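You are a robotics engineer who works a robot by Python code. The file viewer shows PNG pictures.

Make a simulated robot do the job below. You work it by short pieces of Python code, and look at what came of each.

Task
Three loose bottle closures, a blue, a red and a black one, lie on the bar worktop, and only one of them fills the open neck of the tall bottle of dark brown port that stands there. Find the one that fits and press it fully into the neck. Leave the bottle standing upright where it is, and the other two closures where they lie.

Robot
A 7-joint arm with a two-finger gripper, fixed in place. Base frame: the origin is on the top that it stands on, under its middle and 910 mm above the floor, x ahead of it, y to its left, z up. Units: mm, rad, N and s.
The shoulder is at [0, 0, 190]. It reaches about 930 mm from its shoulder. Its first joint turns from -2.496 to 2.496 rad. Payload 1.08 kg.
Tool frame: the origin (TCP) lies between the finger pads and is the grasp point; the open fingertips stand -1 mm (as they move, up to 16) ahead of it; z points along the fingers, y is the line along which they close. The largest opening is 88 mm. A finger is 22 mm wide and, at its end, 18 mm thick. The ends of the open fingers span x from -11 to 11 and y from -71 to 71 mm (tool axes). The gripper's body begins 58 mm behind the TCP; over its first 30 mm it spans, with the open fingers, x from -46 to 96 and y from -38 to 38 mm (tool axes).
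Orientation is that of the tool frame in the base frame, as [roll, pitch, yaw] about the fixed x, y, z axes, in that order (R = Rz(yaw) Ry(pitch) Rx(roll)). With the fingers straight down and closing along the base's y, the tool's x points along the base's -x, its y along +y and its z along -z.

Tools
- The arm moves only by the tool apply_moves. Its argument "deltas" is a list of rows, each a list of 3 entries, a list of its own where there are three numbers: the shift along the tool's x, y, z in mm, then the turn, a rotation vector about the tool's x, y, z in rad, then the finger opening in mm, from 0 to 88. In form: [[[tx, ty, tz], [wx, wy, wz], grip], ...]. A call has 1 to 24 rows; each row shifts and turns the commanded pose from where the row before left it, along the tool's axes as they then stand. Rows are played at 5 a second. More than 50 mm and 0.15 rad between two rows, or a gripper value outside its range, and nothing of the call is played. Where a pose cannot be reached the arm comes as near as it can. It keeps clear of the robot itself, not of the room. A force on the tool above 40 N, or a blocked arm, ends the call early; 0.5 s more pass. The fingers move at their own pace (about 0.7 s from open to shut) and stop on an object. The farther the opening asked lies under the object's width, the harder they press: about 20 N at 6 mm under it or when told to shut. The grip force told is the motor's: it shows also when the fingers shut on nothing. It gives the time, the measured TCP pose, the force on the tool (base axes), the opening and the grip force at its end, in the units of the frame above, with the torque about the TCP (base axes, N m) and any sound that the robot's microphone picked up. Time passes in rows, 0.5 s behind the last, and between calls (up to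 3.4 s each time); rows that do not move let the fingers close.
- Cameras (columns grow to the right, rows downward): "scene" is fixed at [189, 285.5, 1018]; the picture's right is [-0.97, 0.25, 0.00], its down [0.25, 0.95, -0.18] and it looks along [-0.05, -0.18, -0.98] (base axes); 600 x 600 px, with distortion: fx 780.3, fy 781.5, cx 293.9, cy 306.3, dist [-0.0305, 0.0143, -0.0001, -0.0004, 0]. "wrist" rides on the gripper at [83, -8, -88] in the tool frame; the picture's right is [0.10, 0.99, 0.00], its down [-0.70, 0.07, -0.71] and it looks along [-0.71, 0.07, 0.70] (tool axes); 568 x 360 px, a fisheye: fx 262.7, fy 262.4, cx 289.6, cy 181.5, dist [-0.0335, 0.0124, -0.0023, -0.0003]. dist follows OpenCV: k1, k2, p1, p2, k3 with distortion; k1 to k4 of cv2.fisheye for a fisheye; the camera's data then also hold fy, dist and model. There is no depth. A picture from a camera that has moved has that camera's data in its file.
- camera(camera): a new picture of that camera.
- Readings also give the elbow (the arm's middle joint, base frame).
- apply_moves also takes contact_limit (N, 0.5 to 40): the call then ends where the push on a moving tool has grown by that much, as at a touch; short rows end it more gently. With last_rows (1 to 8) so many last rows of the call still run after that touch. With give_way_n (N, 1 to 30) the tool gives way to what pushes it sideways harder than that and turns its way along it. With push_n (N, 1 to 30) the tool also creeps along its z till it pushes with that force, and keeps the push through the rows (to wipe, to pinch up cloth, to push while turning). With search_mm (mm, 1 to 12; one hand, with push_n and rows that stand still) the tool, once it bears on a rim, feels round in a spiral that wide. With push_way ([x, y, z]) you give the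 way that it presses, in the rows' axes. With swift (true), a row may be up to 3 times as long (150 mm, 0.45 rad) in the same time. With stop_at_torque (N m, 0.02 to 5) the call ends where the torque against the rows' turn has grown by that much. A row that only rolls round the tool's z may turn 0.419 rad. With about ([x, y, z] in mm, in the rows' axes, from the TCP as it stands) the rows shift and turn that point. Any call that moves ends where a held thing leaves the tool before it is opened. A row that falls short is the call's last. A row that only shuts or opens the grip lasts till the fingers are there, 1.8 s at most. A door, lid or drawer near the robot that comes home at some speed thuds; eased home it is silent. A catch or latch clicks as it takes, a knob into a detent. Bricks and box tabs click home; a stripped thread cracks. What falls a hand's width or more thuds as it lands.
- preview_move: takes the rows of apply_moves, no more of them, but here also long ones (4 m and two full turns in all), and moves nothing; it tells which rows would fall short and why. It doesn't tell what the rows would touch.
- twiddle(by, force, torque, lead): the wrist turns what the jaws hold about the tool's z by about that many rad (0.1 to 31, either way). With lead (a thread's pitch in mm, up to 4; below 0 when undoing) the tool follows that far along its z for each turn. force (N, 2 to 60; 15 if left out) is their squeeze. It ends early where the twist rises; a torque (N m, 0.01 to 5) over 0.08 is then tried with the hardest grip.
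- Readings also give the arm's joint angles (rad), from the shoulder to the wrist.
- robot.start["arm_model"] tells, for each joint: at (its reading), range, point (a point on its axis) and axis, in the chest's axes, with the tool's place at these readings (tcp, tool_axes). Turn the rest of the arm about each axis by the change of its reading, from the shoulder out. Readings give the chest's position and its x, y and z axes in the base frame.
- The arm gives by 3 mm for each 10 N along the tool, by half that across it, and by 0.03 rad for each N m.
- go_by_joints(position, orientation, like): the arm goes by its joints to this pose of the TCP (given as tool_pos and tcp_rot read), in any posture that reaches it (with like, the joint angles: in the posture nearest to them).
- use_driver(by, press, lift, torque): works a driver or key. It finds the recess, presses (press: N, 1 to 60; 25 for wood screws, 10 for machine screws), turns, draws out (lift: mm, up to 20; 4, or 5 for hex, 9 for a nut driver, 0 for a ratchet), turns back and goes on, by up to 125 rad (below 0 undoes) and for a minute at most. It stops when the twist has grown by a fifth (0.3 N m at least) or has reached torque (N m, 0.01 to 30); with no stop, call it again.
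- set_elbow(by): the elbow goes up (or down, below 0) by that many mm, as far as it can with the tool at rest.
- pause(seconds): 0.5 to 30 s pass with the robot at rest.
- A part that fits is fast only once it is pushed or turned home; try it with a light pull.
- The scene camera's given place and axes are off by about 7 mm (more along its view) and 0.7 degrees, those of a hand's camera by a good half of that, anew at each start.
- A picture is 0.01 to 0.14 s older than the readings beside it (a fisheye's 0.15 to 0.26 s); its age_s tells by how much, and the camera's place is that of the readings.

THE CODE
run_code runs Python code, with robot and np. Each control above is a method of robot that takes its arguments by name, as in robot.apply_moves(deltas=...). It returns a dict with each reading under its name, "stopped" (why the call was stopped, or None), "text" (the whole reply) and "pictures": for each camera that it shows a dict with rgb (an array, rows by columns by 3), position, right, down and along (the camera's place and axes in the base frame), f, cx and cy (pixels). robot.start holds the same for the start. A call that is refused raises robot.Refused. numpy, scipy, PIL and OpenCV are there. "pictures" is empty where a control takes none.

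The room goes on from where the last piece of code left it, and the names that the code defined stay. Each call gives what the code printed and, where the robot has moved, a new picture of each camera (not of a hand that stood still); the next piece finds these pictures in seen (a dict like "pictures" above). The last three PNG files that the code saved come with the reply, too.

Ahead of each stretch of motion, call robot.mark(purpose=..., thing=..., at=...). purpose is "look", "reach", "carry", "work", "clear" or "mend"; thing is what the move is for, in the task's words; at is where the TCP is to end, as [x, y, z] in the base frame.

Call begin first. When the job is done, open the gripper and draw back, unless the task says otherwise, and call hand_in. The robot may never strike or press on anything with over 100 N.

Request:
begin()

```text
The code runs in /workdir/runs/start0.
time: 0.0
tool_pos: [321.1, 206.5, 476.4]
tcp_rot: [3.14, 0.001, 3.142]
contact_force: [0.1, 0.6, -0.7]
moment: [-0.01, -0.02, -0.01]
grip_width: 87.9
grasp_force: 0.0
joint angles: [-0.545, 0.12, -0.012, 0.195, 0.026, 0.667, 0.565]
elbow: [159.8, 103.9, 664.8]
chest position: [-0.4, 0.7, 275.4]
chest axes: [[1.0, 0.0, 0.0], [0.0, 1.0, 0.0], [0.0, 0.0, 1.0]]
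at 0 s; pictures: scene, wrist
```

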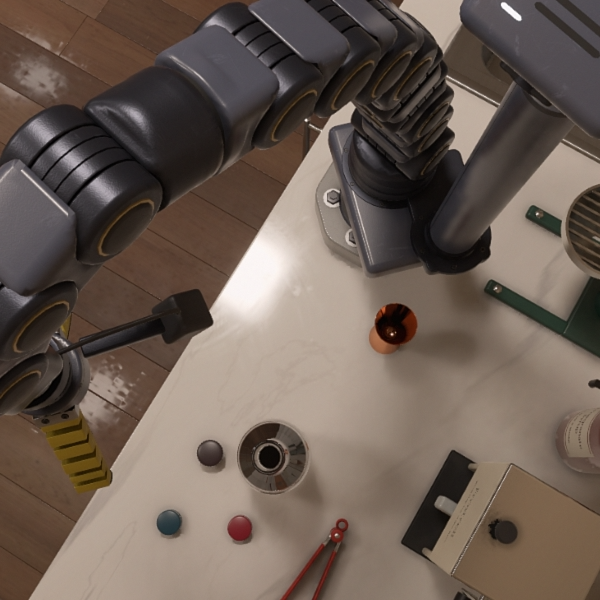

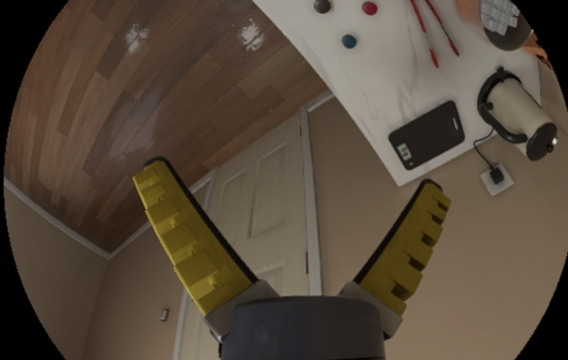

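```python
import cv2
from PIL import Image
s=robot.start
print(s.keys())
print(s['text'])
for k,p in s['pictures'].items():
    print(k,{a:(b if a!='rgb' else b.shape) for a,b in p.items()})
print(s['arm_model'])
im=s['pictures']['scene']['rgb']
Image.fromarray(im[390:570,130:370]).resize((1200,900),Image.BICUBIC).save('a.png')
im=s['pictures']['wrist']['rgb']
Image.fromarray(im).resize((1420,900),Image.BICUBIC).save('b.png')
```

```text
dict_keys(['stopped', 'text', 'time', 'tool_pos', 'tcp_rot', 'contact_force', 'moment', 'grip_width', 'grasp_force', 'joint angles', 'elbow', 'chest position', 'chest axes', 'pictures', 'arm_model'])
time: 0.0
tool_pos: [321.1, 206.5, 476.4]
tcp_rot: [3.14, 0.001, 3.142]
contact_force: [0.1, 0.6, -0.7]
moment: [-0.01, -0.02, -0.01]
grip_width: 87.9
grasp_force: 0.0
joint angles: [-0.545, 0.12, -0.012, 0.195, 0.026, 0.667, 0.565]
elbow: [159.8, 103.9, 664.8]
chest position: [-0.4, 0.7, 275.4]
chest axes: [[1.0, 0.0, 0.0], [0.0, 1.0, 0.0], [0.0, 0.0, 1.0]]
scene {'position': array([ 189. ,  285.5, 1018. ]), 'right': array([-0.9682,  0.2501,  0.    ]), 'down': array([ 0.2459,  0.9519, -0.183 ]), 'along': array([-0.0458, -0.1772, -0.9831]), 'f': 780.3, 'cx': 293.9, 'cy': 306.3, 'fy': 781.5, 'dist': array([-0.0305,  0.0143, -0.0001, -0.0004,  0.    ]), 'model': 'radial', 'age_s': 0.037, 'rgb': (600, 600, 3)}
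wrist {'position': array([238.5, 198.3, 566.1]), 'right': array([-0.1036,  0.9946, -0.0031]), 'down': array([0.702 , 0.0753, 0.7082]), 'along': array([ 0.7046,  0.0711, -0.706 ]), 'f': 262.7, 'cx': 289.6, 'cy': 181.5, 'fy': 262.4, 'dist': array([-0.0335,  0.0124, -0.0023, -0.0003]), 'model': 'fisheye', 'age_s': 0.186, 'rgb': (360, 568, 3)}
{'at': [-0.54542, 0.12025, -0.01309, 0.19548, 0.02688, 0.66637, 0.56566], 'range': [[-2.46091, 2.46091], [-0.41888, 0.64577], [-0.62832, 0.62832], [-0.29671, 0.64577], [-2.86234, 2.86234], [-0.68068, 0.68068], [-3.00197, 3.00197]], 'point': [[0.0, 0.0, -85.0], [17.2, 10.4, 110.1], [50.6, 31.6, 215.0], [161.6, 105.3, 388.8], [204.6, 132.6, 412.0], [321.1, 206.5, 377.0], [321.1, 206.5, 317.0]], 'axis': [[0.0, 0.0, -1.0], [-1.5562, 2.5648, 0.0], [1.5999, 0.9707, -0.7057], [-2.1056, 3.3995, -0.0975], [0.768, 0.4876, 0.4152], [-1.608, 2.5327, 0.0], [-0.0001, -0.0001, -1.0]], 'slides': [False, False, False, False, False, False, False], 'tcp': [321.1, 206.5, 202.1], 'tool_axes': [[-1.0, 0.0, 0.0001], [0.0, 1.0, -0.0001], [-0.0001, -0.0001, -1.0]]}
at 0 s; pictures: a.png, b.png
```

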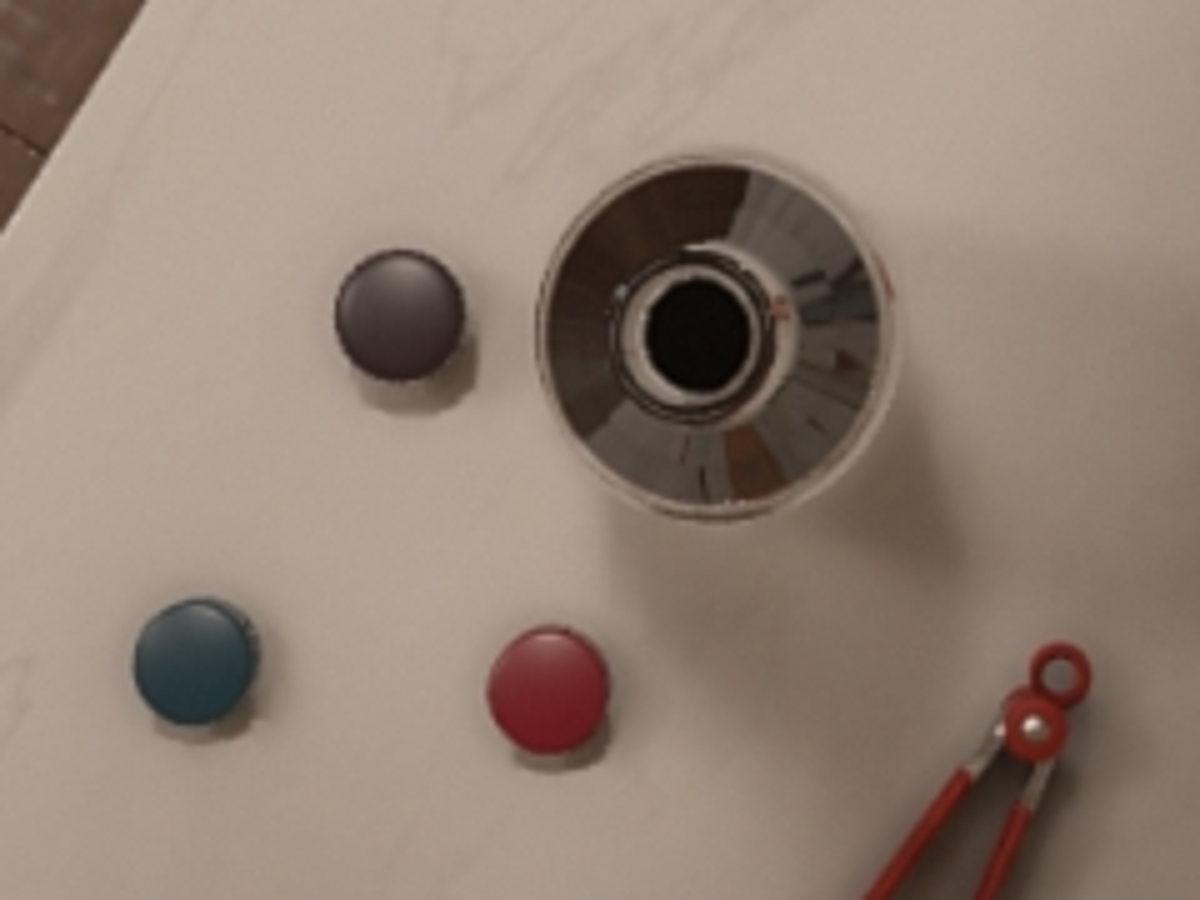

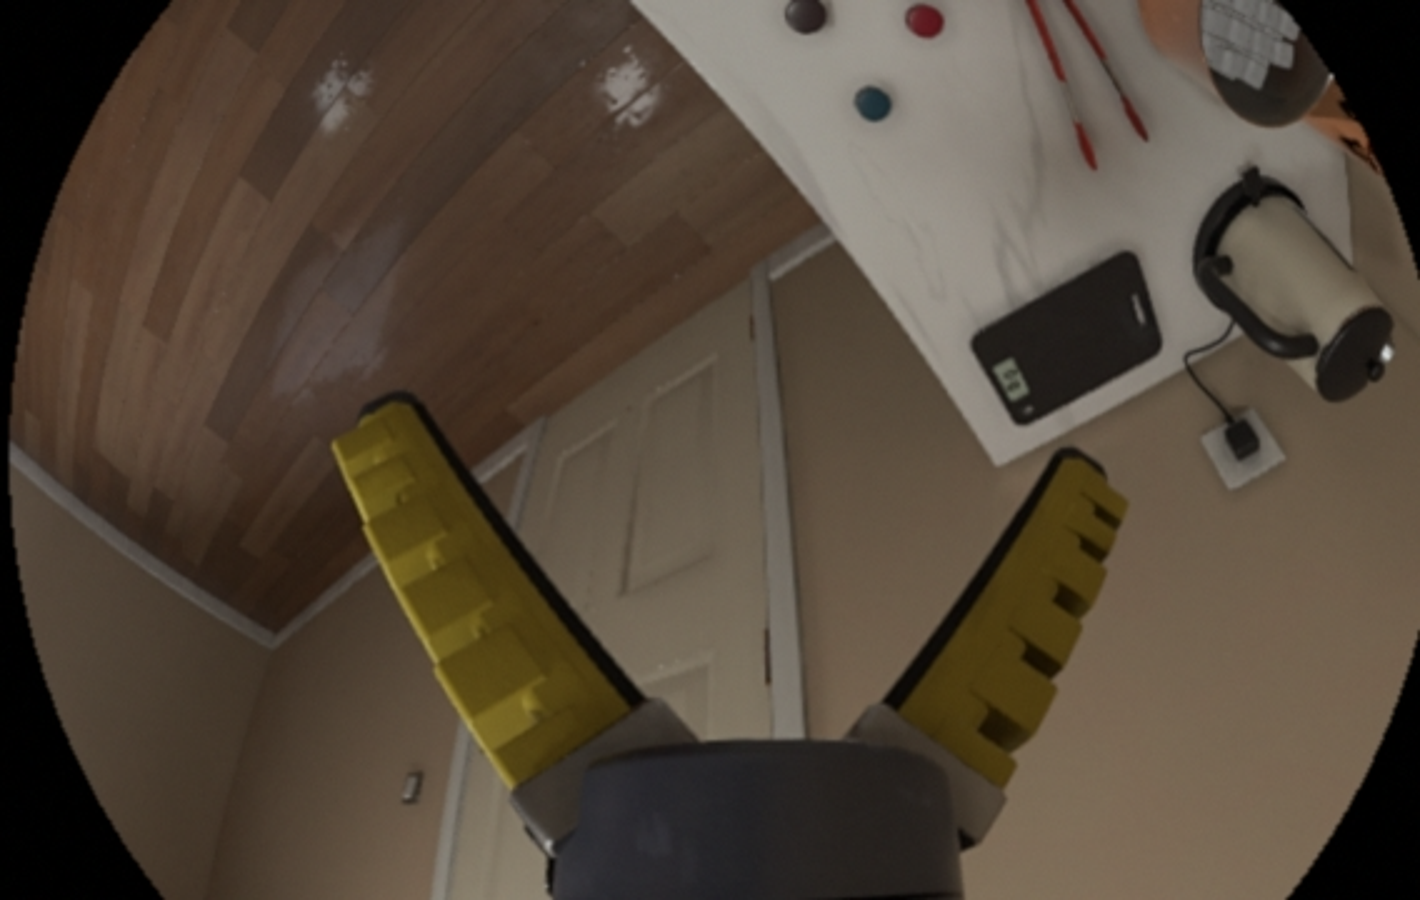

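```python
from scipy.spatial.transform import Rotation as Rot
def camR(p): return np.stack([p['right'],p['down'],p['along']],1)
def K(p): return np.array([[p['f'],0,p['cx']],[0,p['fy'],p['cy']],[0,0,1.]])
def ray(p,uv):
    uv=np.array(uv,float).reshape(-1,1,2)
    if p['model']=='fisheye': n=cv2.fisheye.undistortPoints(uv,K(p),np.array(p['dist'],float))
    else: n=cv2.undistortPoints(uv,K(p),np.array(p['dist'],float))
    n=n.reshape(-1,2); d=np.c_[n,np.ones(len(n))]@camR(p).T
    d/=np.linalg.norm(d,axis=1)[:,None]
    return d if len(d)>1 else d[0]
def proj(p,X):
    X=np.array(X,float).reshape(-1,3); c=(X-p['position'])@camR(p)
    if p['model']=='fisheye':
        r=np.hypot(c[:,0],c[:,1]); th=np.arctan2(r,c[:,2]); k=p['dist']
        td=th*(1+k[0]*th**2+k[1]*th**4+k[2]*th**6+k[3]*th**8)
        u=np.c_[p['f']*td*c[:,0]/r+p['cx'],p['fy']*td*c[:,1]/r+p['cy']]
    else:
        u=cv2.projectPoints(c.reshape(-1,1,3),np.zeros(3),np.zeros(3),K(p),np.array(p['dist'],float))[0].reshape(-1,2)
    return u if len(u)>1 else u[0]
def onz(p,uv,z):
    d=ray(p,uv); return p['position']+d*((z-p['position'][2])/d[...,2])[...,None]
def tri(obs):
    A=np.zeros((3,3));b=np.zeros(3)
    for p,uv in obs:
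        d=ray(p,uv);M=np.eye(3)-np.outer(d,d);A+=M;b+=M@p['position']
    X=np.linalg.solve(A,b)
    return X,[np.round(proj(p,X)-uv,1) for p,uv in obs]
S0=s['pictures']['scene'];W0=s['pictures']['wrist']
sc={'black':(130+400/5-.5,390+315/5-.5),'blue':(130+195/5-.5,390+662/5-.5),'red':(130+548/5-.5,390+690/5-.5)}
wr={'black':(806/2.5-.5,14/2.5-.5),'blue':(873/2.5-.5,103/2.5-.5),'red':(925/2.5-.5,21/2.5-.5)}
for k in sc:
    print(k,tri([(S0,sc[k]),(W0,wr[k])]),onz(S0,sc[k],30))
for z in (0,100,150,200,250,300):
    print(z,onz(S0,(130+697/5-.5,390+336/5-.5),z),onz(S0,(130+717/5-.5,390+336/5-.5),z), 'bore',106/5/780*(1018-z),'body',365/5/780*(1018-z))
print(proj(S0,[189,285.5,0]))
for uv in [(205,318),(30,600),(393,340),(342,525),(430,500),(580,440)]: print(uv,onz(S0,uv,0))
```

```text
black (array([286.15517565, 260.87634147,  59.28197343]), [array([ 1.5, -0.5]), array([-0.1,  0.9])]) [291.07668049 260.28876624  30.        ]
blue (array([356.84049331, 329.88582838,  29.72870588]), [array([ 2.1, -0.1]), array([-0.4,  1.1])]) [359.3628415  329.35458394  30.        ]
red (array([274.39282252, 356.57857884,  38.41227923]), [array([ 1.4, -0.5]), array([-0.1,  0.8])]) [276.92588125 357.39316872  30.        ]
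0 [221.60894447 283.69139693   0.        ] [216.64149965 284.97358797   0.        ] bore 27.668717948717948 body 95.27435897435898
100 [218.40570827 283.86905932 100.        ] [213.92622463 285.02529839 100.        ] bore 24.95076923076923 body 85.91538461538461
150 [216.80409017 283.95789051 150.        ] [212.56858713 285.0511536  150.        ] bore 23.59179487179487 body 81.23589743589744
200 [215.20247208 284.0467217  200.        ] [211.21094962 285.0770088  200.        ] bore 22.23282051282051 body 76.55641025641026
250 [213.60085398 284.13555289 250.        ] [209.85331211 285.10286401 250.        ] bore 20.873846153846152 body 71.87692307692308
300 [211.99923588 284.22438408 300.        ] [208.4956746  285.12871922 300.        ] bore 19.514871794871794 body 67.1974358974359
[293.88918495 451.61362673]
(205, 318) [259.44518449  87.81006497   0.        ]
(30, 600) [5.53519551e+02 3.80166240e+02 1.13686838e-13]
(393, 340) [ 2.64479957e+01  1.78319549e+02 -1.13686838e-13]
(342, 525) [152.90761563 389.1580946    0.        ]
(430, 500) [ 36.51482026 387.62203452   0.        ]
(580, 440) [-172.57179893  364.42566605    0.        ]
at 0 s; pictures: none, as the robot has not moved
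```

```python
from scipy.spatial.transform import Slerp
def Rof(r): return Rot.from_euler('xyz',r['tcp_rot']).as_matrix()
def Rdown(head_deg,tilt_deg=0):
    # tool x at heading head_deg; tilt>0: fingers lean toward the tool's -x side (hand leans toward camera side)
    h=np.radians(head_deg); x=np.array([np.cos(h),np.sin(h),0]); z=np.array([0,0,-1.]); y=np.cross(z,x)
    return np.stack([x,y,z],1)@Rot.from_rotvec([0,-np.radians(tilt_deg),0]).as_matrix()
def rows_from(P0,R0,poses):
    rows=[];P,R=np.array(P0,float),R0
    for p,r,g in poses:
        rows.append([(R.T@(np.array(p)-P)).round(4).tolist(),Rot.from_matrix(R.T@r).as_rotvec().round(6).tolist(),float(g)])
        P,R=np.array(p,float),r
    return rows
def line(P0,R0,P1,R1,g,step=40,astep=0.13,n=None,g0=None):
    P0=np.array(P0,float);P1=np.array(P1,float)
    w=Rot.from_matrix(R0.T@R1).as_rotvec()
    if n is None: n=int(max(1,np.ceil(np.linalg.norm(P1-P0)/step),np.ceil(np.linalg.norm(w)/astep)))
    return [(P0+(P1-P0)*t,R0@Rot.from_rotvec(w*t).as_matrix(),g) for t in np.arange(1,n+1)/n]
P0=np.array(s['tool_pos']);R0=Rof(s)
print(R0.round(3),Rdown(180).round(3),Rdown(306,20).round(3))
PA=[345,245,320];RA=Rdown(306)
ps=line(P0,R0,PA,RA,88,astep=0.145)
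r=robot.preview_move(deltas=rows_from(P0,R0,ps));print(len(ps),r)
for tilt in (0,10,20,30):
    ps2=ps+line(PA,RA,[350,255,60],Rdown(306,tilt),88)
    r=robot.preview_move(deltas=rows_from(P0,R0,ps2));print(tilt,len(ps2),r['text'])
```

```text
[[-1.    -0.     0.001]
 [-0.     1.     0.002]
 [-0.001  0.002 -1.   ]] [[-1.  0.  0.]
 [ 0.  1.  0.]
 [ 0.  0. -1.]] [[ 0.552 -0.809 -0.201]
 [-0.76  -0.588  0.277]
 [-0.342  0.    -0.94 ]]
16 {'stopped': None, 'text': 'every row is in reach', 'every row is in reach': '', 'pictures': {}}
0 23 every row is in reach
10 23 every row is in reach
20 23 every row is in reach
30 23 every row is in reach
at 0 s; pictures: scene, wrist
```

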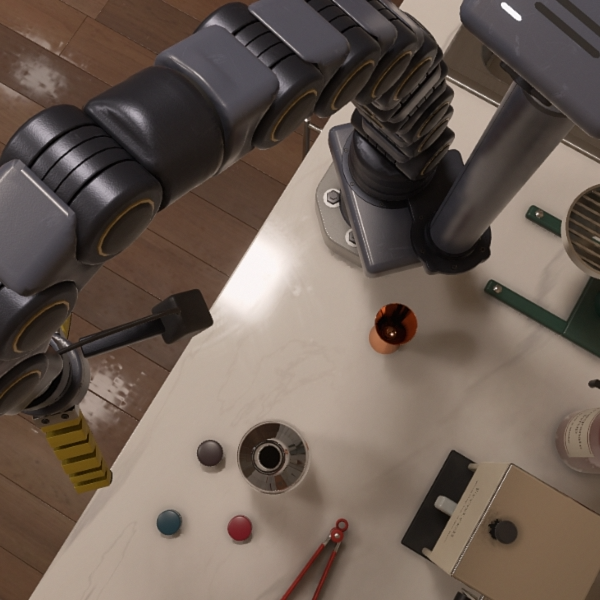

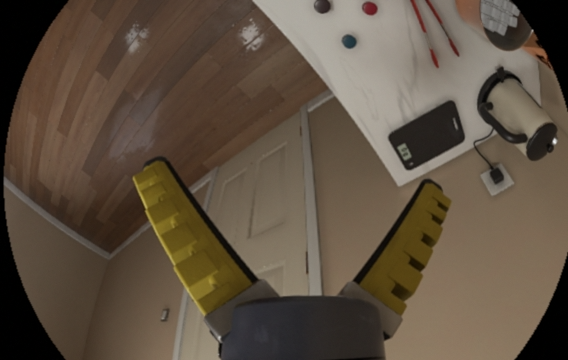

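```python
cmd={'P':P0.copy(),'R':R0.copy()}
log=[]
def play(poses,**kw):
    r=robot.apply_moves(deltas=rows_from(cmd['P'],cmd['R'],poses),**kw)
    if r['stopped'] is None: cmd['P'],cmd['R']=np.array(poses[-1][0],float),poses[-1][1]
    else: cmd['P'],cmd['R']=np.array(r['tool_pos']),Rof(r)
    log.append(r);print(r['text']);return r
PA=np.array([350,236,325.]);RA=Rdown(318)
ps=line(P0,R0,PA,RA,88,astep=0.145)
print(robot.preview_move(deltas=rows_from(P0,R0,ps))['text'])
robot.mark(purpose='reach',thing='bottle closures',at=PA.tolist())
r=play(ps)
```

```text
every row is in reach
time: 3.9
tool_pos: [350.0, 236.8, 325.4]
tcp_rot: [3.139, -0.004, -0.733]
contact_force: [0.4, -0.6, 0.4]
moment: [-0.02, -0.03, 0.0]
grip_width: 87.9
grasp_force: 0.1
joint angles: [-0.808, 0.148, 0.169, 0.319, -0.314, 0.469, -1.698]
elbow: [216.8, 120.0, 601.5]
joints allow a turn about the tool's z of: [5.061, -1.396]
chest position: [-0.4, 0.7, 275.4]
chest axes: [[1.0, 0.0, 0.0], [0.0, 1.0, 0.0], [0.0, 0.0, 1.0]]
at 4 s; pictures: scene, wrist
```

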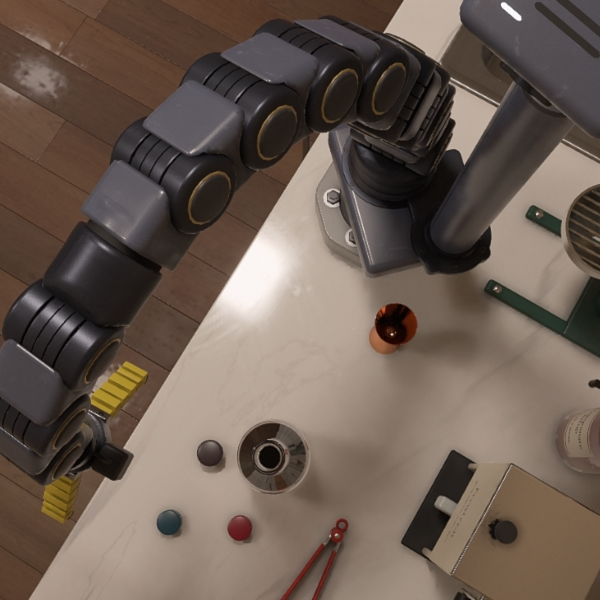

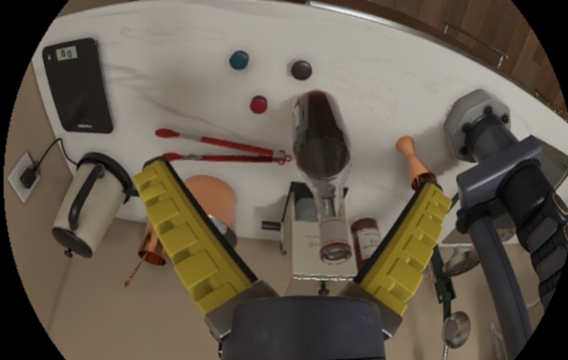

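```python
def grab(cam,n=6):
    ps=[robot.camera(camera=cam)['pictures'][cam] for _ in range(n)]
    p=dict(ps[-1]);p['avg']=np.mean([q['rgb'].astype(np.float32) for q in ps],0);return p
def crop(p,x0,y0,x1,y1,k,name,gain=1.0,gamma=1.0,pts=None,grid=10):
    im=p.get('avg',p['rgb']).astype(np.float32)[y0:y1,x0:x1]
    im=cv2.resize(im,None,fx=k,fy=k,interpolation=cv2.INTER_CUBIC)
    im=np.ascontiguousarray((np.clip(im*gain/255,0,1)**gamma*255).astype(np.uint8))
    for x in range(-(-x0//grid)*grid,x1,grid):
        X=int((x-x0+.5)*k);cv2.line(im,(X,0),(X,8),(0,255,255),1);cv2.putText(im,str(x),(X-12,20),0,0.4,(0,255,255),1)
    for y in range(-(-y0//grid)*grid,y1,grid):
        Y=int((y-y0+.5)*k);cv2.line(im,(0,Y),(8,Y),(0,255,255),1);cv2.putText(im,str(y),(10,Y+4),0,0.4,(0,255,255),1)
    if pts is not None:
        for u in np.array(pts).reshape(-1,2):
            cv2.circle(im,(int(round((u[0]-x0+.5)*k-.5)),int(round((u[1]-y0+.5)*k-.5))),1,(0,255,0),-1)
    if name: Image.fromarray(im).save(name)
    return im
W1=grab('wrist');S1=grab('scene')
print({a:b for a,b in W1.items() if a not in('rgb','avg')})
crop(W1,215,40,395,280,4,'a.png',1.3)
crop(W1,305,220,365,280,15,'b.png',1.5)
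crop(S1,230,415,315,500,11,'c.png',1.3)
```

```text
{'position': array([419.2, 187.8, 415.1]), 'right': array([-0.5891, -0.8081,  0.0046]), 'down': array([-0.569 ,  0.4188,  0.7077]), 'along': array([-0.5738,  0.4142, -0.7065]), 'f': 262.7, 'cx': 289.6, 'cy': 181.5, 'fy': 262.4, 'dist': array([-0.0335,  0.0124, -0.0023, -0.0003]), 'model': 'fisheye', 'age_s': 0.162}
at 4 s; pictures: a.png, b.png, c.png
```

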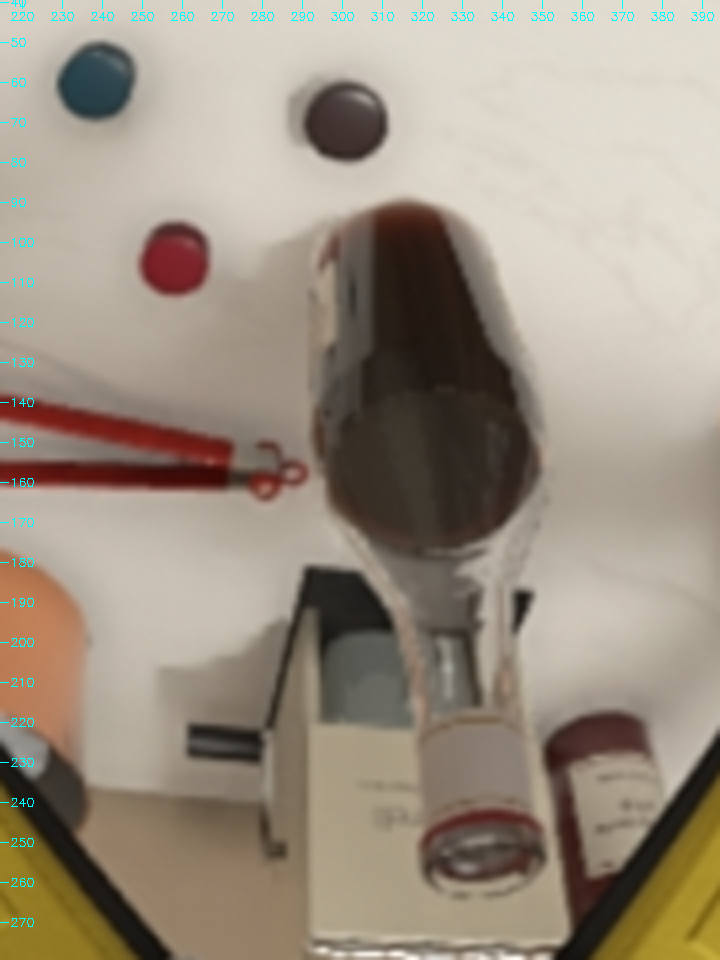

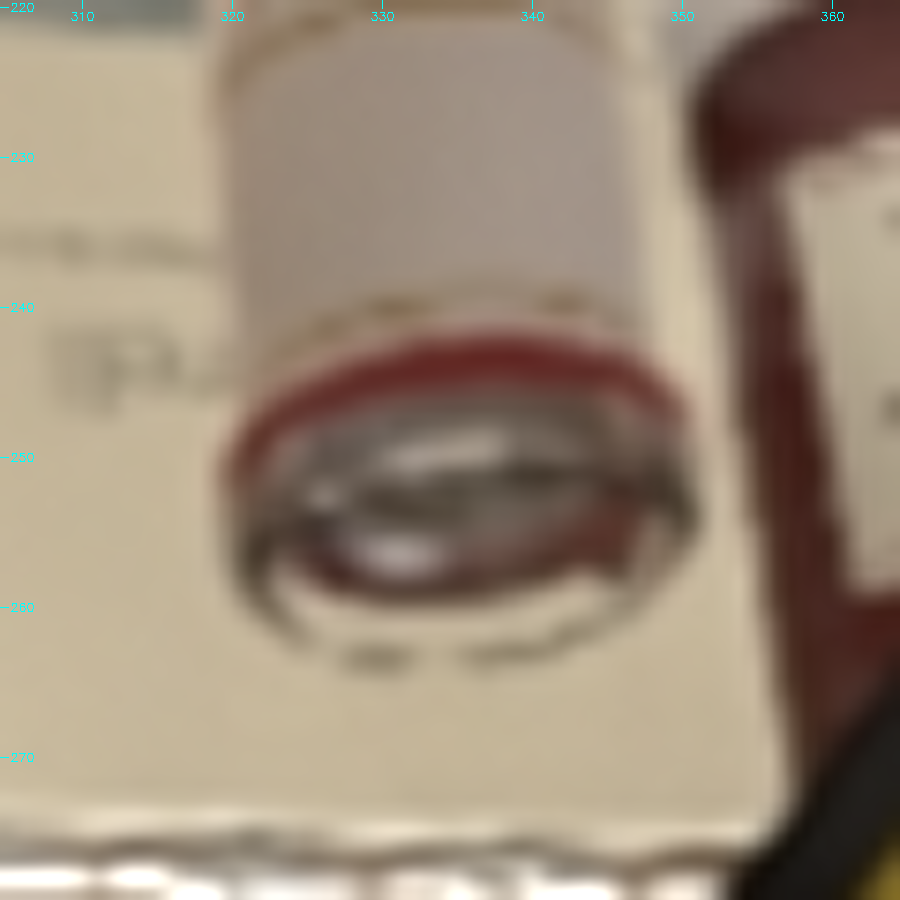

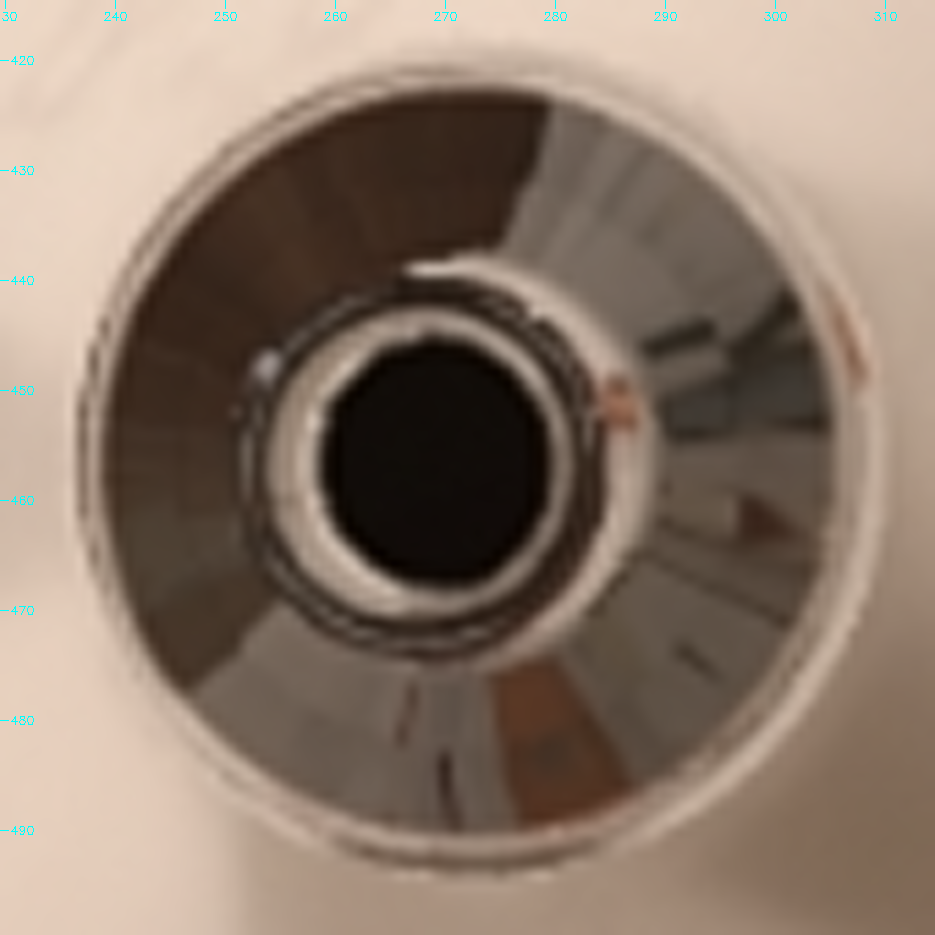

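```python
w1={'blue':(238.6,60.2),'black':(301,70),'red':(258,104.8)}
for k in sc:
    print(k,tri([(S0,sc[k]),(W0,wr[k]),(W1,w1[k])]),tri([(W0,wr[k]),(W1,w1[k])]))
print(tri([(S1,(268.2,456.7)),(W1,(336,256.3))]))
print(tri([(S1,(273,456.7)),(W1,(323,156.5))]))
for z in (380,400,420,450,480):
    X=onz(S1,(129,466),z);print(z,X,RA.T@(X-np.array(r['tool_pos'])))
for z in (560,580,600):
    for uv in [(199,289),(213,323),(168,343),(152,308)]:
        X=onz(S0,uv,z);print(z,uv,R0.T@(X-P0))
crop(S1,0,330,170,540,5,'a.png',1.5)
crop(S0,0,260,230,510,4,'b.png',1.5)
```

```text
black (array([289.44075963, 261.10213648,  25.14506033]), [array([1.9, 0.3]), array([-2.1,  0.7]), array([-1.5,  1.1])]) (array([287.53088624, 262.63244412,  18.0145332 ]), [array([-1.5, -0.4]), array([-1.7,  0.9])])
blue (array([360.03363761, 331.23892078,  12.08284848]), [array([2.1, 0.4]), array([-1.7,  0.5]), array([-1.2,  0.8])]) (array([359.1174787 , 334.31960905,   3.44475146]), [array([-1. , -0.6]), array([-1.4,  0.7])])
red (array([276.24758062, 359.70669195,  13.83520308]), [array([1.9, 0.5]), array([-2. ,  0.4]), array([-1.2,  1.1])]) (array([273.95117563, 363.44106913,   4.97474589]), [array([-1.2, -0.7]), array([-1.5,  0.7])])
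(array([212.45685318, 283.3242103 , 294.70447863]), [array([ 0.2, -0.9]), array([-0.8,  0.1])])
(array([211.98466689, 283.65842148, 144.61843832]), [array([ 0.3, -1.4]), array([-1.1,  0.2])])
380 [320.05416288 263.51261057 380.        ] [-40.12831921   0.18633783 -54.6       ]
400 [315.94588191 264.20187043 400.        ] [-43.64257182   2.42309446 -74.6       ]
420 [311.83760095 264.89113029 420.        ] [-47.15682443   4.6598511  -94.6       ]
450 [305.67517949 265.92502007 450.        ] [ -52.42820334    8.01498606 -124.6       ]
480 [299.51275804 266.95890986 480.        ] [ -57.69958225   11.37012102 -154.6       ]
560 (199, 289) [100.89838289 -27.8140124  -83.7453445 ]
560 (213, 323) [104.24236422  -5.64266179 -83.71337717]
560 (168, 343) [ 75.63727011  -0.66016278 -83.67683663]
560 (152, 308) [ 71.04782802 -23.58688367 -83.70876154]
580 (199, 289) [ 102.23583965  -23.10962346 -103.73922485]
580 (213, 323) [ 105.4337956    -1.9064541  -103.70865348]
580 (168, 343) [  78.07783224    2.85846853 -103.6737086 ]
580 (152, 308) [  73.68880247  -19.0670855  -103.7042394 ]
600 (199, 289) [ 103.57329641  -18.40523452 -123.73310521]
600 (213, 323) [ 106.62522697    1.82975359 -123.70392979]
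600 (168, 343) [  80.51839436    6.37709985 -123.67058056]
600 (152, 308) [  76.32977691  -14.54728733 -123.69971727]
at 4 s; pictures: a.png, b.png
```

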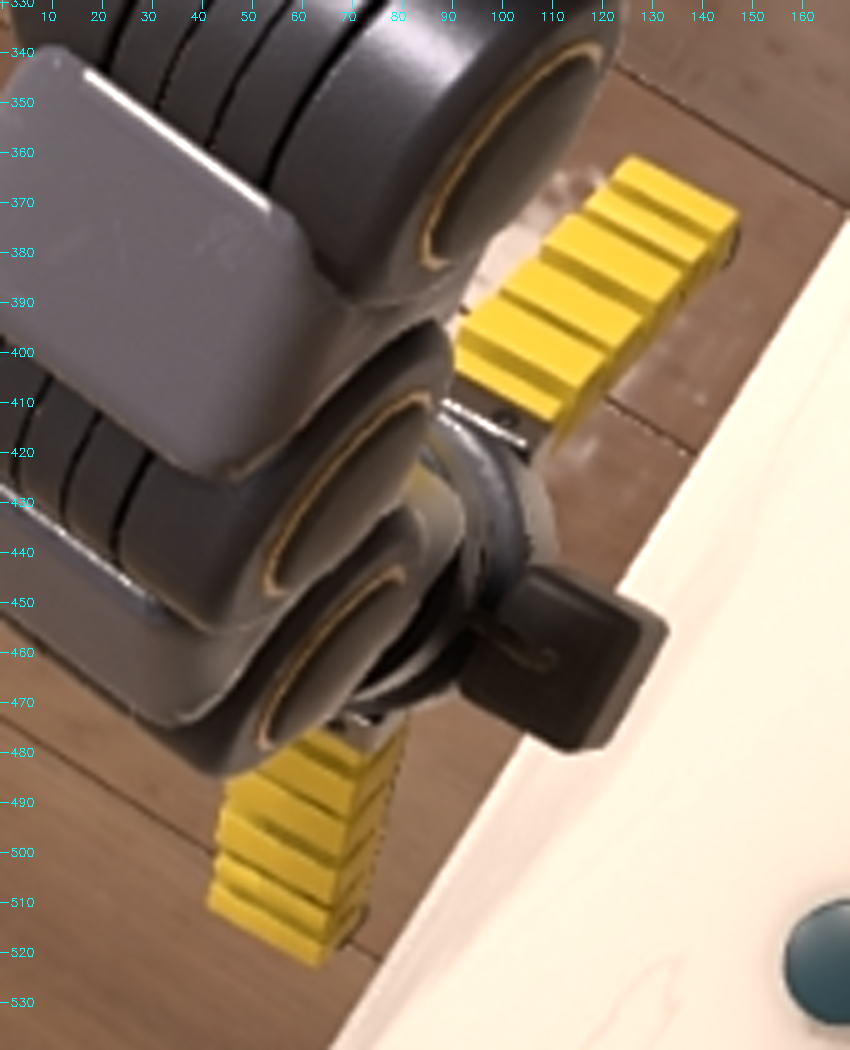

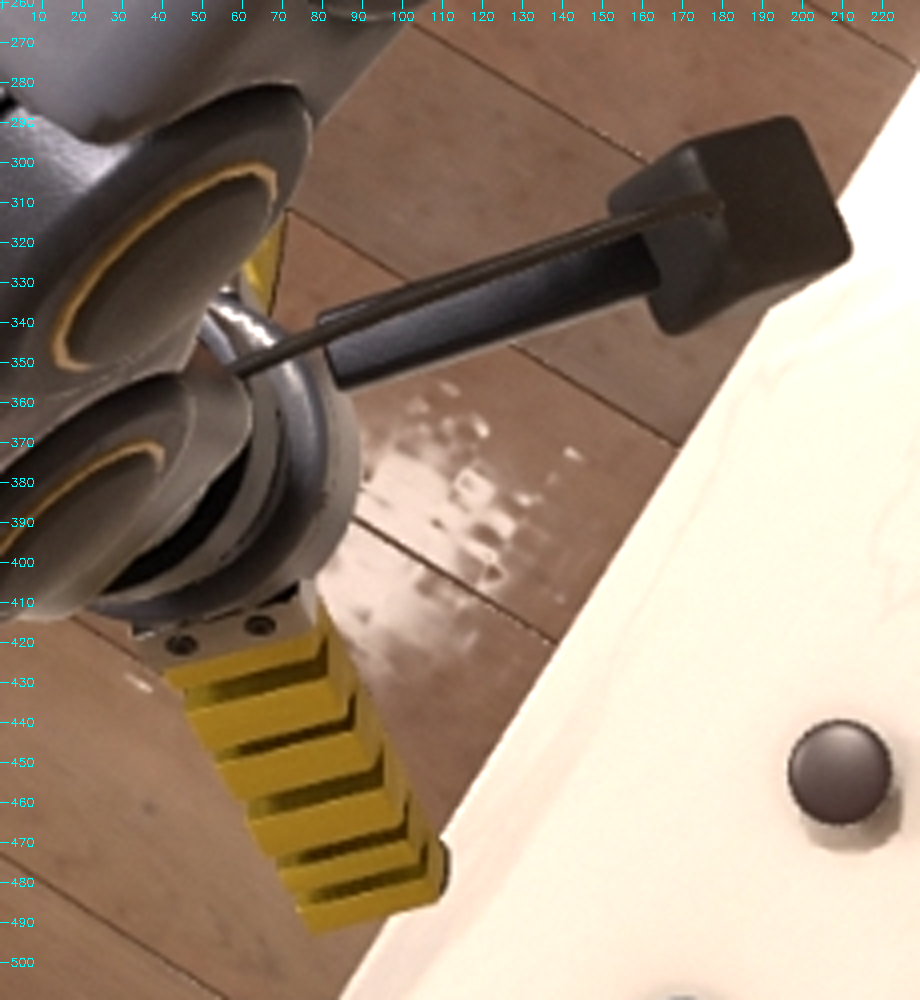

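```python
PB=np.array([335,275,66.]);RB=Rdown(318,25)
ps=line(cmd['P'],cmd['R'],PB,RB,88,step=30)
pv=robot.preview_move(deltas=rows_from(cmd['P'],cmd['R'],ps))['text'];print(pv)
if pv.startswith('every'):
    robot.mark(purpose='reach',thing='bottle closures',at=PB.tolist())
    r=play(ps)
    W2=grab('wrist',10);S2=grab('scene')
    crop(W2,140,90,420,240,5,'a.png',1.3)
```

```text
every row is in reach
time: 6.2
tool_pos: [333.9, 273.5, 67.1]
tcp_rot: [3.139, 0.435, -0.73]
contact_force: [-0.2, -0.1, -0.5]
moment: [0.03, 0.0, 0.03]
grip_width: 87.9
grasp_force: 0.1
joint angles: [-0.977, 0.34, 0.471, 0.311, -0.122, 0.321, -2.152]
elbow: [306.6, 139.0, 402.4]
joints allow a turn about the tool's z of: [5.236, -0.698]
chest position: [-0.4, 0.7, 275.4]
chest axes: [[1.0, 0.0, 0.0], [0.0, 1.0, 0.0], [0.0, 0.0, 1.0]]
at 6 s; pictures: scene, wrist, a.png
```

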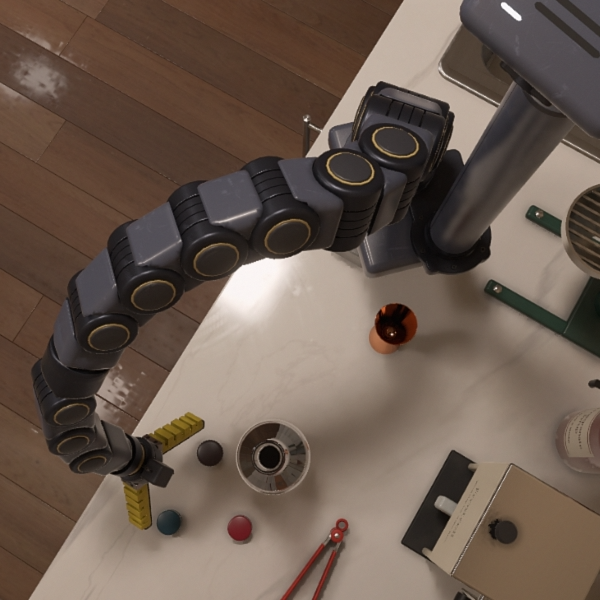

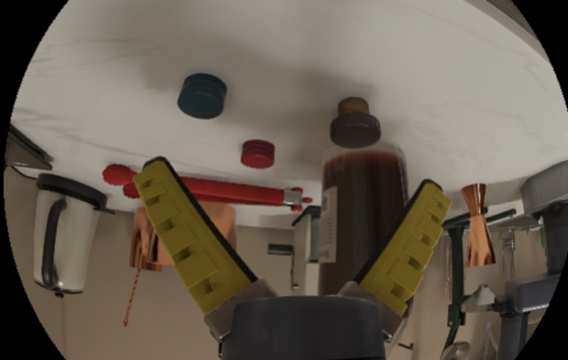

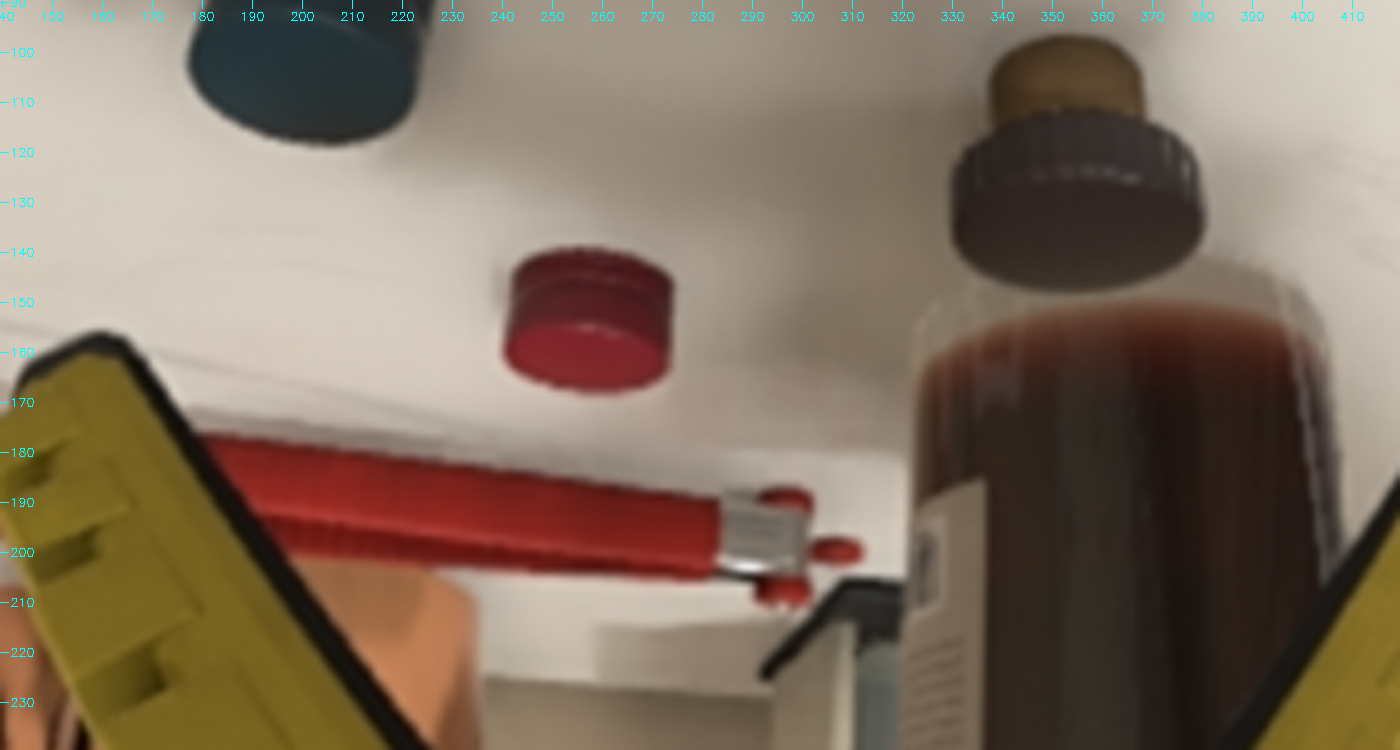

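```python
crop(W2,320,85,395,160,12,'a.png',1.8,0.8)
crop(W2,165,62,290,178,8,'b.png',1.6,0.8)
crop(S2,110,395,260,550,6,'c.png',1.3)
print({a:b for a,b in W2.items() if a not in('rgb','avg')})
r2=robot.camera(camera='wrist');print(r2['text'])
for p,rr in ((W0,s),(W1,log[0]),(W2,log[1])):
    R=Rof(rr);print(R.T@(p['position']-rr['tool_pos']),(R.T@camR(p)).round(4))
```

```text
{'position': array([423.4, 205.6, 112.7]), 'right': array([-0.5937, -0.8037, -0.0404]), 'down': array([-0.2979,  0.1728,  0.9388]), 'along': array([-0.7475,  0.5695, -0.342 ]), 'f': 262.7, 'cx': 289.6, 'cy': 181.5, 'fy': 262.4, 'dist': array([-0.0335,  0.0124, -0.0023, -0.0003]), 'model': 'fisheye', 'age_s': 0.161}
taken
[ 82.5135921   -8.0233497  -89.79545077] [[ 0.1032 -0.7027 -0.7039]
 [ 0.9946  0.0761  0.0697]
 [ 0.0046 -0.7074  0.7068]]
[ 84.57152555  -9.65479855 -89.38776164] [[ 0.1029 -0.7002 -0.7064]
 [ 0.9947  0.0713  0.0743]
 [-0.0016 -0.7103  0.7039]]
[ 82.32915028  -8.85790633 -88.56335873] [[ 1.019e-01 -7.014e-01 -7.054e-01]
 [ 9.948e-01  7.170e-02  7.230e-02]
 [-2.000e-04 -7.091e-01  7.051e-01]]
at 6 s; pictures: a.png, b.png, c.png
```

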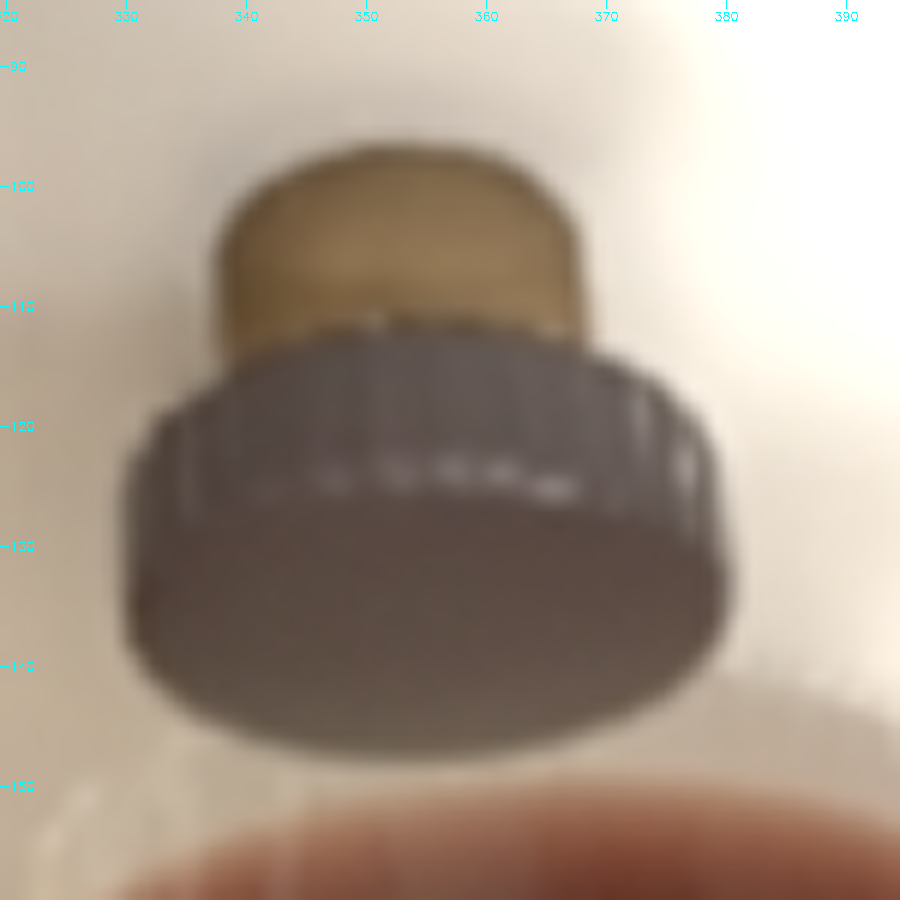

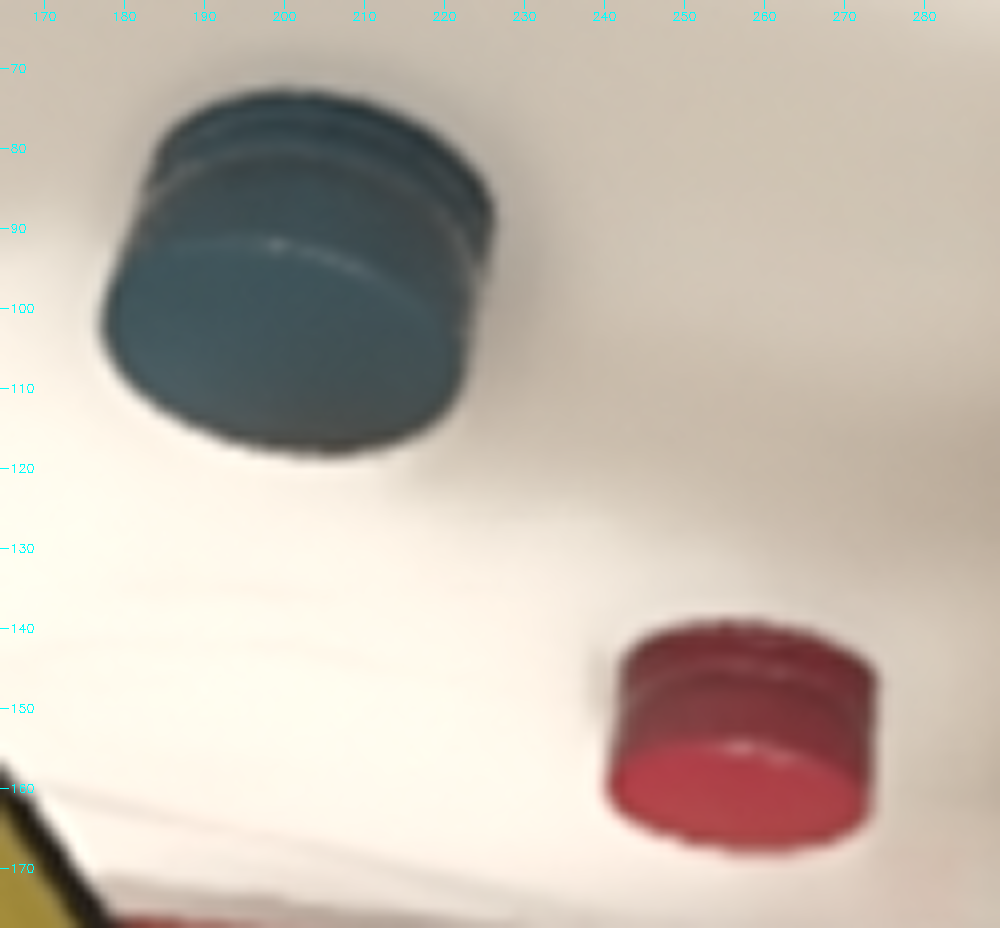

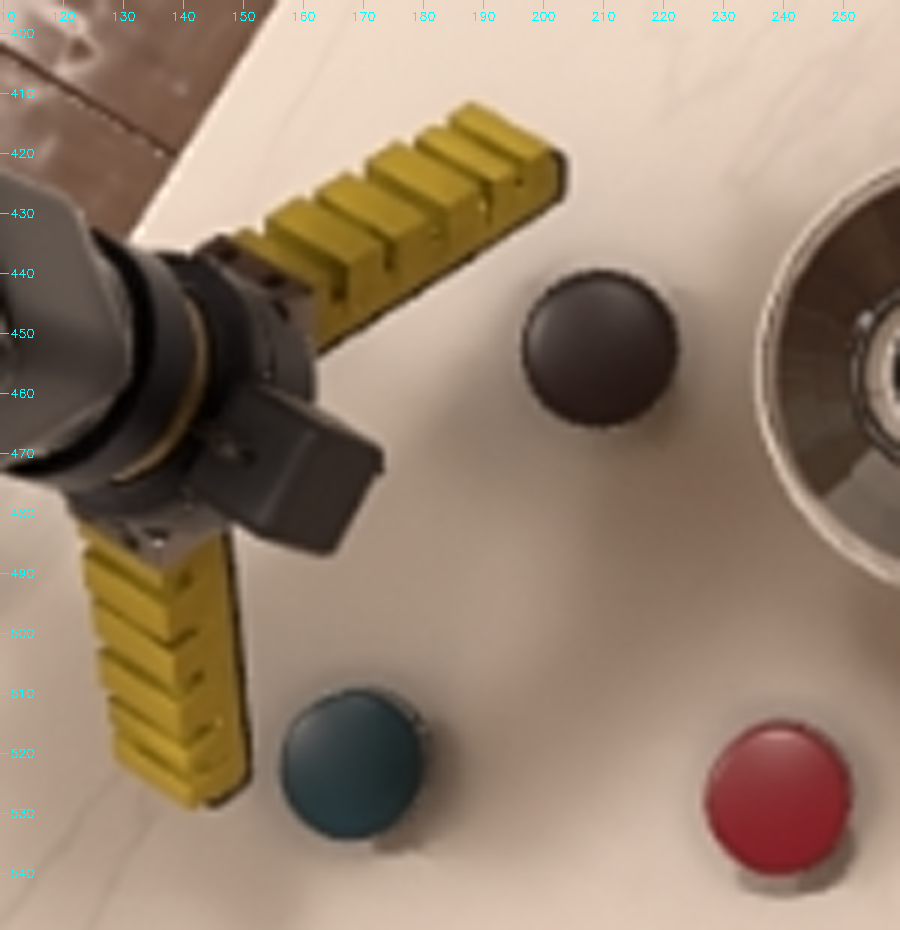

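```python
from scipy.ndimage import map_coordinates, gaussian_filter1d
from scipy.spatial import ConvexHull
from scipy.optimize import least_squares
TH=np.linspace(0,2*np.pi,72,endpoint=False)
def circ(c,r,z): return np.c_[c[0]+r*np.cos(TH),c[1]+r*np.sin(TH),np.full(len(TH),z)]
def hull(p,X):
    u=proj(p,X);h=ConvexHull(u);return u[h.vertices],h.equations
def sd(p,X,pts):
    _,e=hull(p,X);return (pts@e[:,:2].T+e[:,2]).max(1)
def edges(p,X,w=3,n=48,shift=(0,0),thr=6):
    v,_=hull(p,X);v=v+np.array(shift);v=np.r_[v,v[:1]];L=np.r_[0,np.cumsum(np.linalg.norm(np.diff(v,axis=0),axis=1))]
    t=np.linspace(0,L[-1],n,endpoint=False);q=np.c_[np.interp(t,L,v[:,0]),np.interp(t,L,v[:,1])]
    tg=np.roll(q,-1,0)-np.roll(q,1,0);nr=np.c_[tg[:,1],-tg[:,0]];nr/=np.linalg.norm(nr,axis=1)[:,None]
    im=p.get('avg',p['rgb']).astype(float)[...,1];out=[];ss=np.arange(-w,w+.01,.1)
    for a,b in zip(q,nr):
        P=a+ss[:,None]*b
        if P[:,1].min()<1: continue
        f=map_coordinates(im,[P[:,1],P[:,0]],order=1);g=np.gradient(gaussian_filter1d(f,5,mode='nearest'))*10
        i=g.argmax()
        if 3<i<len(ss)-4 and g[i]>thr: out.append(P[i])
    return np.array(out)
def cyl(c,r,z0,z1,ch=0.6): return np.r_[circ(c,r,z0),circ(c,r,z1-ch),circ(c,r-ch,z1)]
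def cork(c,r,z1): return np.r_[circ(c,r-1,0),circ(c,r,2),circ(c,r,z1)]
G0=dict(black=[290,261,15.8,20,31,10],blue=[360,331,15,19],red=[276,358,15,19])
def shapes(G):
    b=G['black'];return dict(black=cyl(b[:2],b[2],b[3],b[4]),cork=cork(b[:2],b[5],b[3]),blue=cyl(G['blue'][:2],G['blue'][2],0,G['blue'][3]),red=cyl(G['red'][:2],G['red'][2],0,G['red'][3]))
sh=shapes(G0)
w2={'black':(355,129.5),'blue':(202,96),'red':(257.5,153.7)}
views={'S':S2,'W0':W0,'W1':W1,'W2':W2};cent={'S':sc,'W0':wr,'W1':w1,'W2':w2}
E={}
for vn,p in views.items():
    for k in ('black','blue','red'):
        v,_=hull(p,sh[k]);shift=np.array(cent[vn][k])-(v.min(0)+v.max(0))/2
        e=edges(p,sh[k],shift=shift);print(vn,k,shift.round(1),len(e))
        if vn=='W2' and k=='black':
            e=e[e[:,1]>117];c=edges(p,sh['cork'],shift=shift);E[vn,'cork']=c[c[:,1]<111]
        E[vn,k]=e
crop(W2,165,62,395,178,6,'a.png',1.4,pts=np.concatenate([E[k] for k in E if k[0]=='W2']))
a=crop(W2,125,145,205,225,8,None,1.6);b=crop(W2,385,165,465,245,8,None,1.6)
c=crop(W0,125,145,205,225,8,None,2);d=crop(W0,385,165,465,245,8,None,2)
Image.fromarray(np.vstack([np.hstack([a,b]),np.hstack([c,d])])).save('b.png')
crop(W2,170,250,440,360,5,'c.png',2)
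```

```text
S black [-1.3 -0.4] 48
S blue [-2.3 -0.1] 48
S red [-1.9  1.1] 48
W0 black [ 2.1 -1. ] 29
W0 blue [ 2.  -0.3] 48
W0 red [3.3 0. ] 34
W1 black [ 1.5 -0.8] 48
W1 blue [ 0.9 -0.3] 48
W1 red [0.2 0.6] 48
W2 black [5.  0.7] 44
W2 blue [4.4 3.1] 48
W2 red [2.5 2.7] 48
at 6 s; pictures: a.png, b.png, c.png
```

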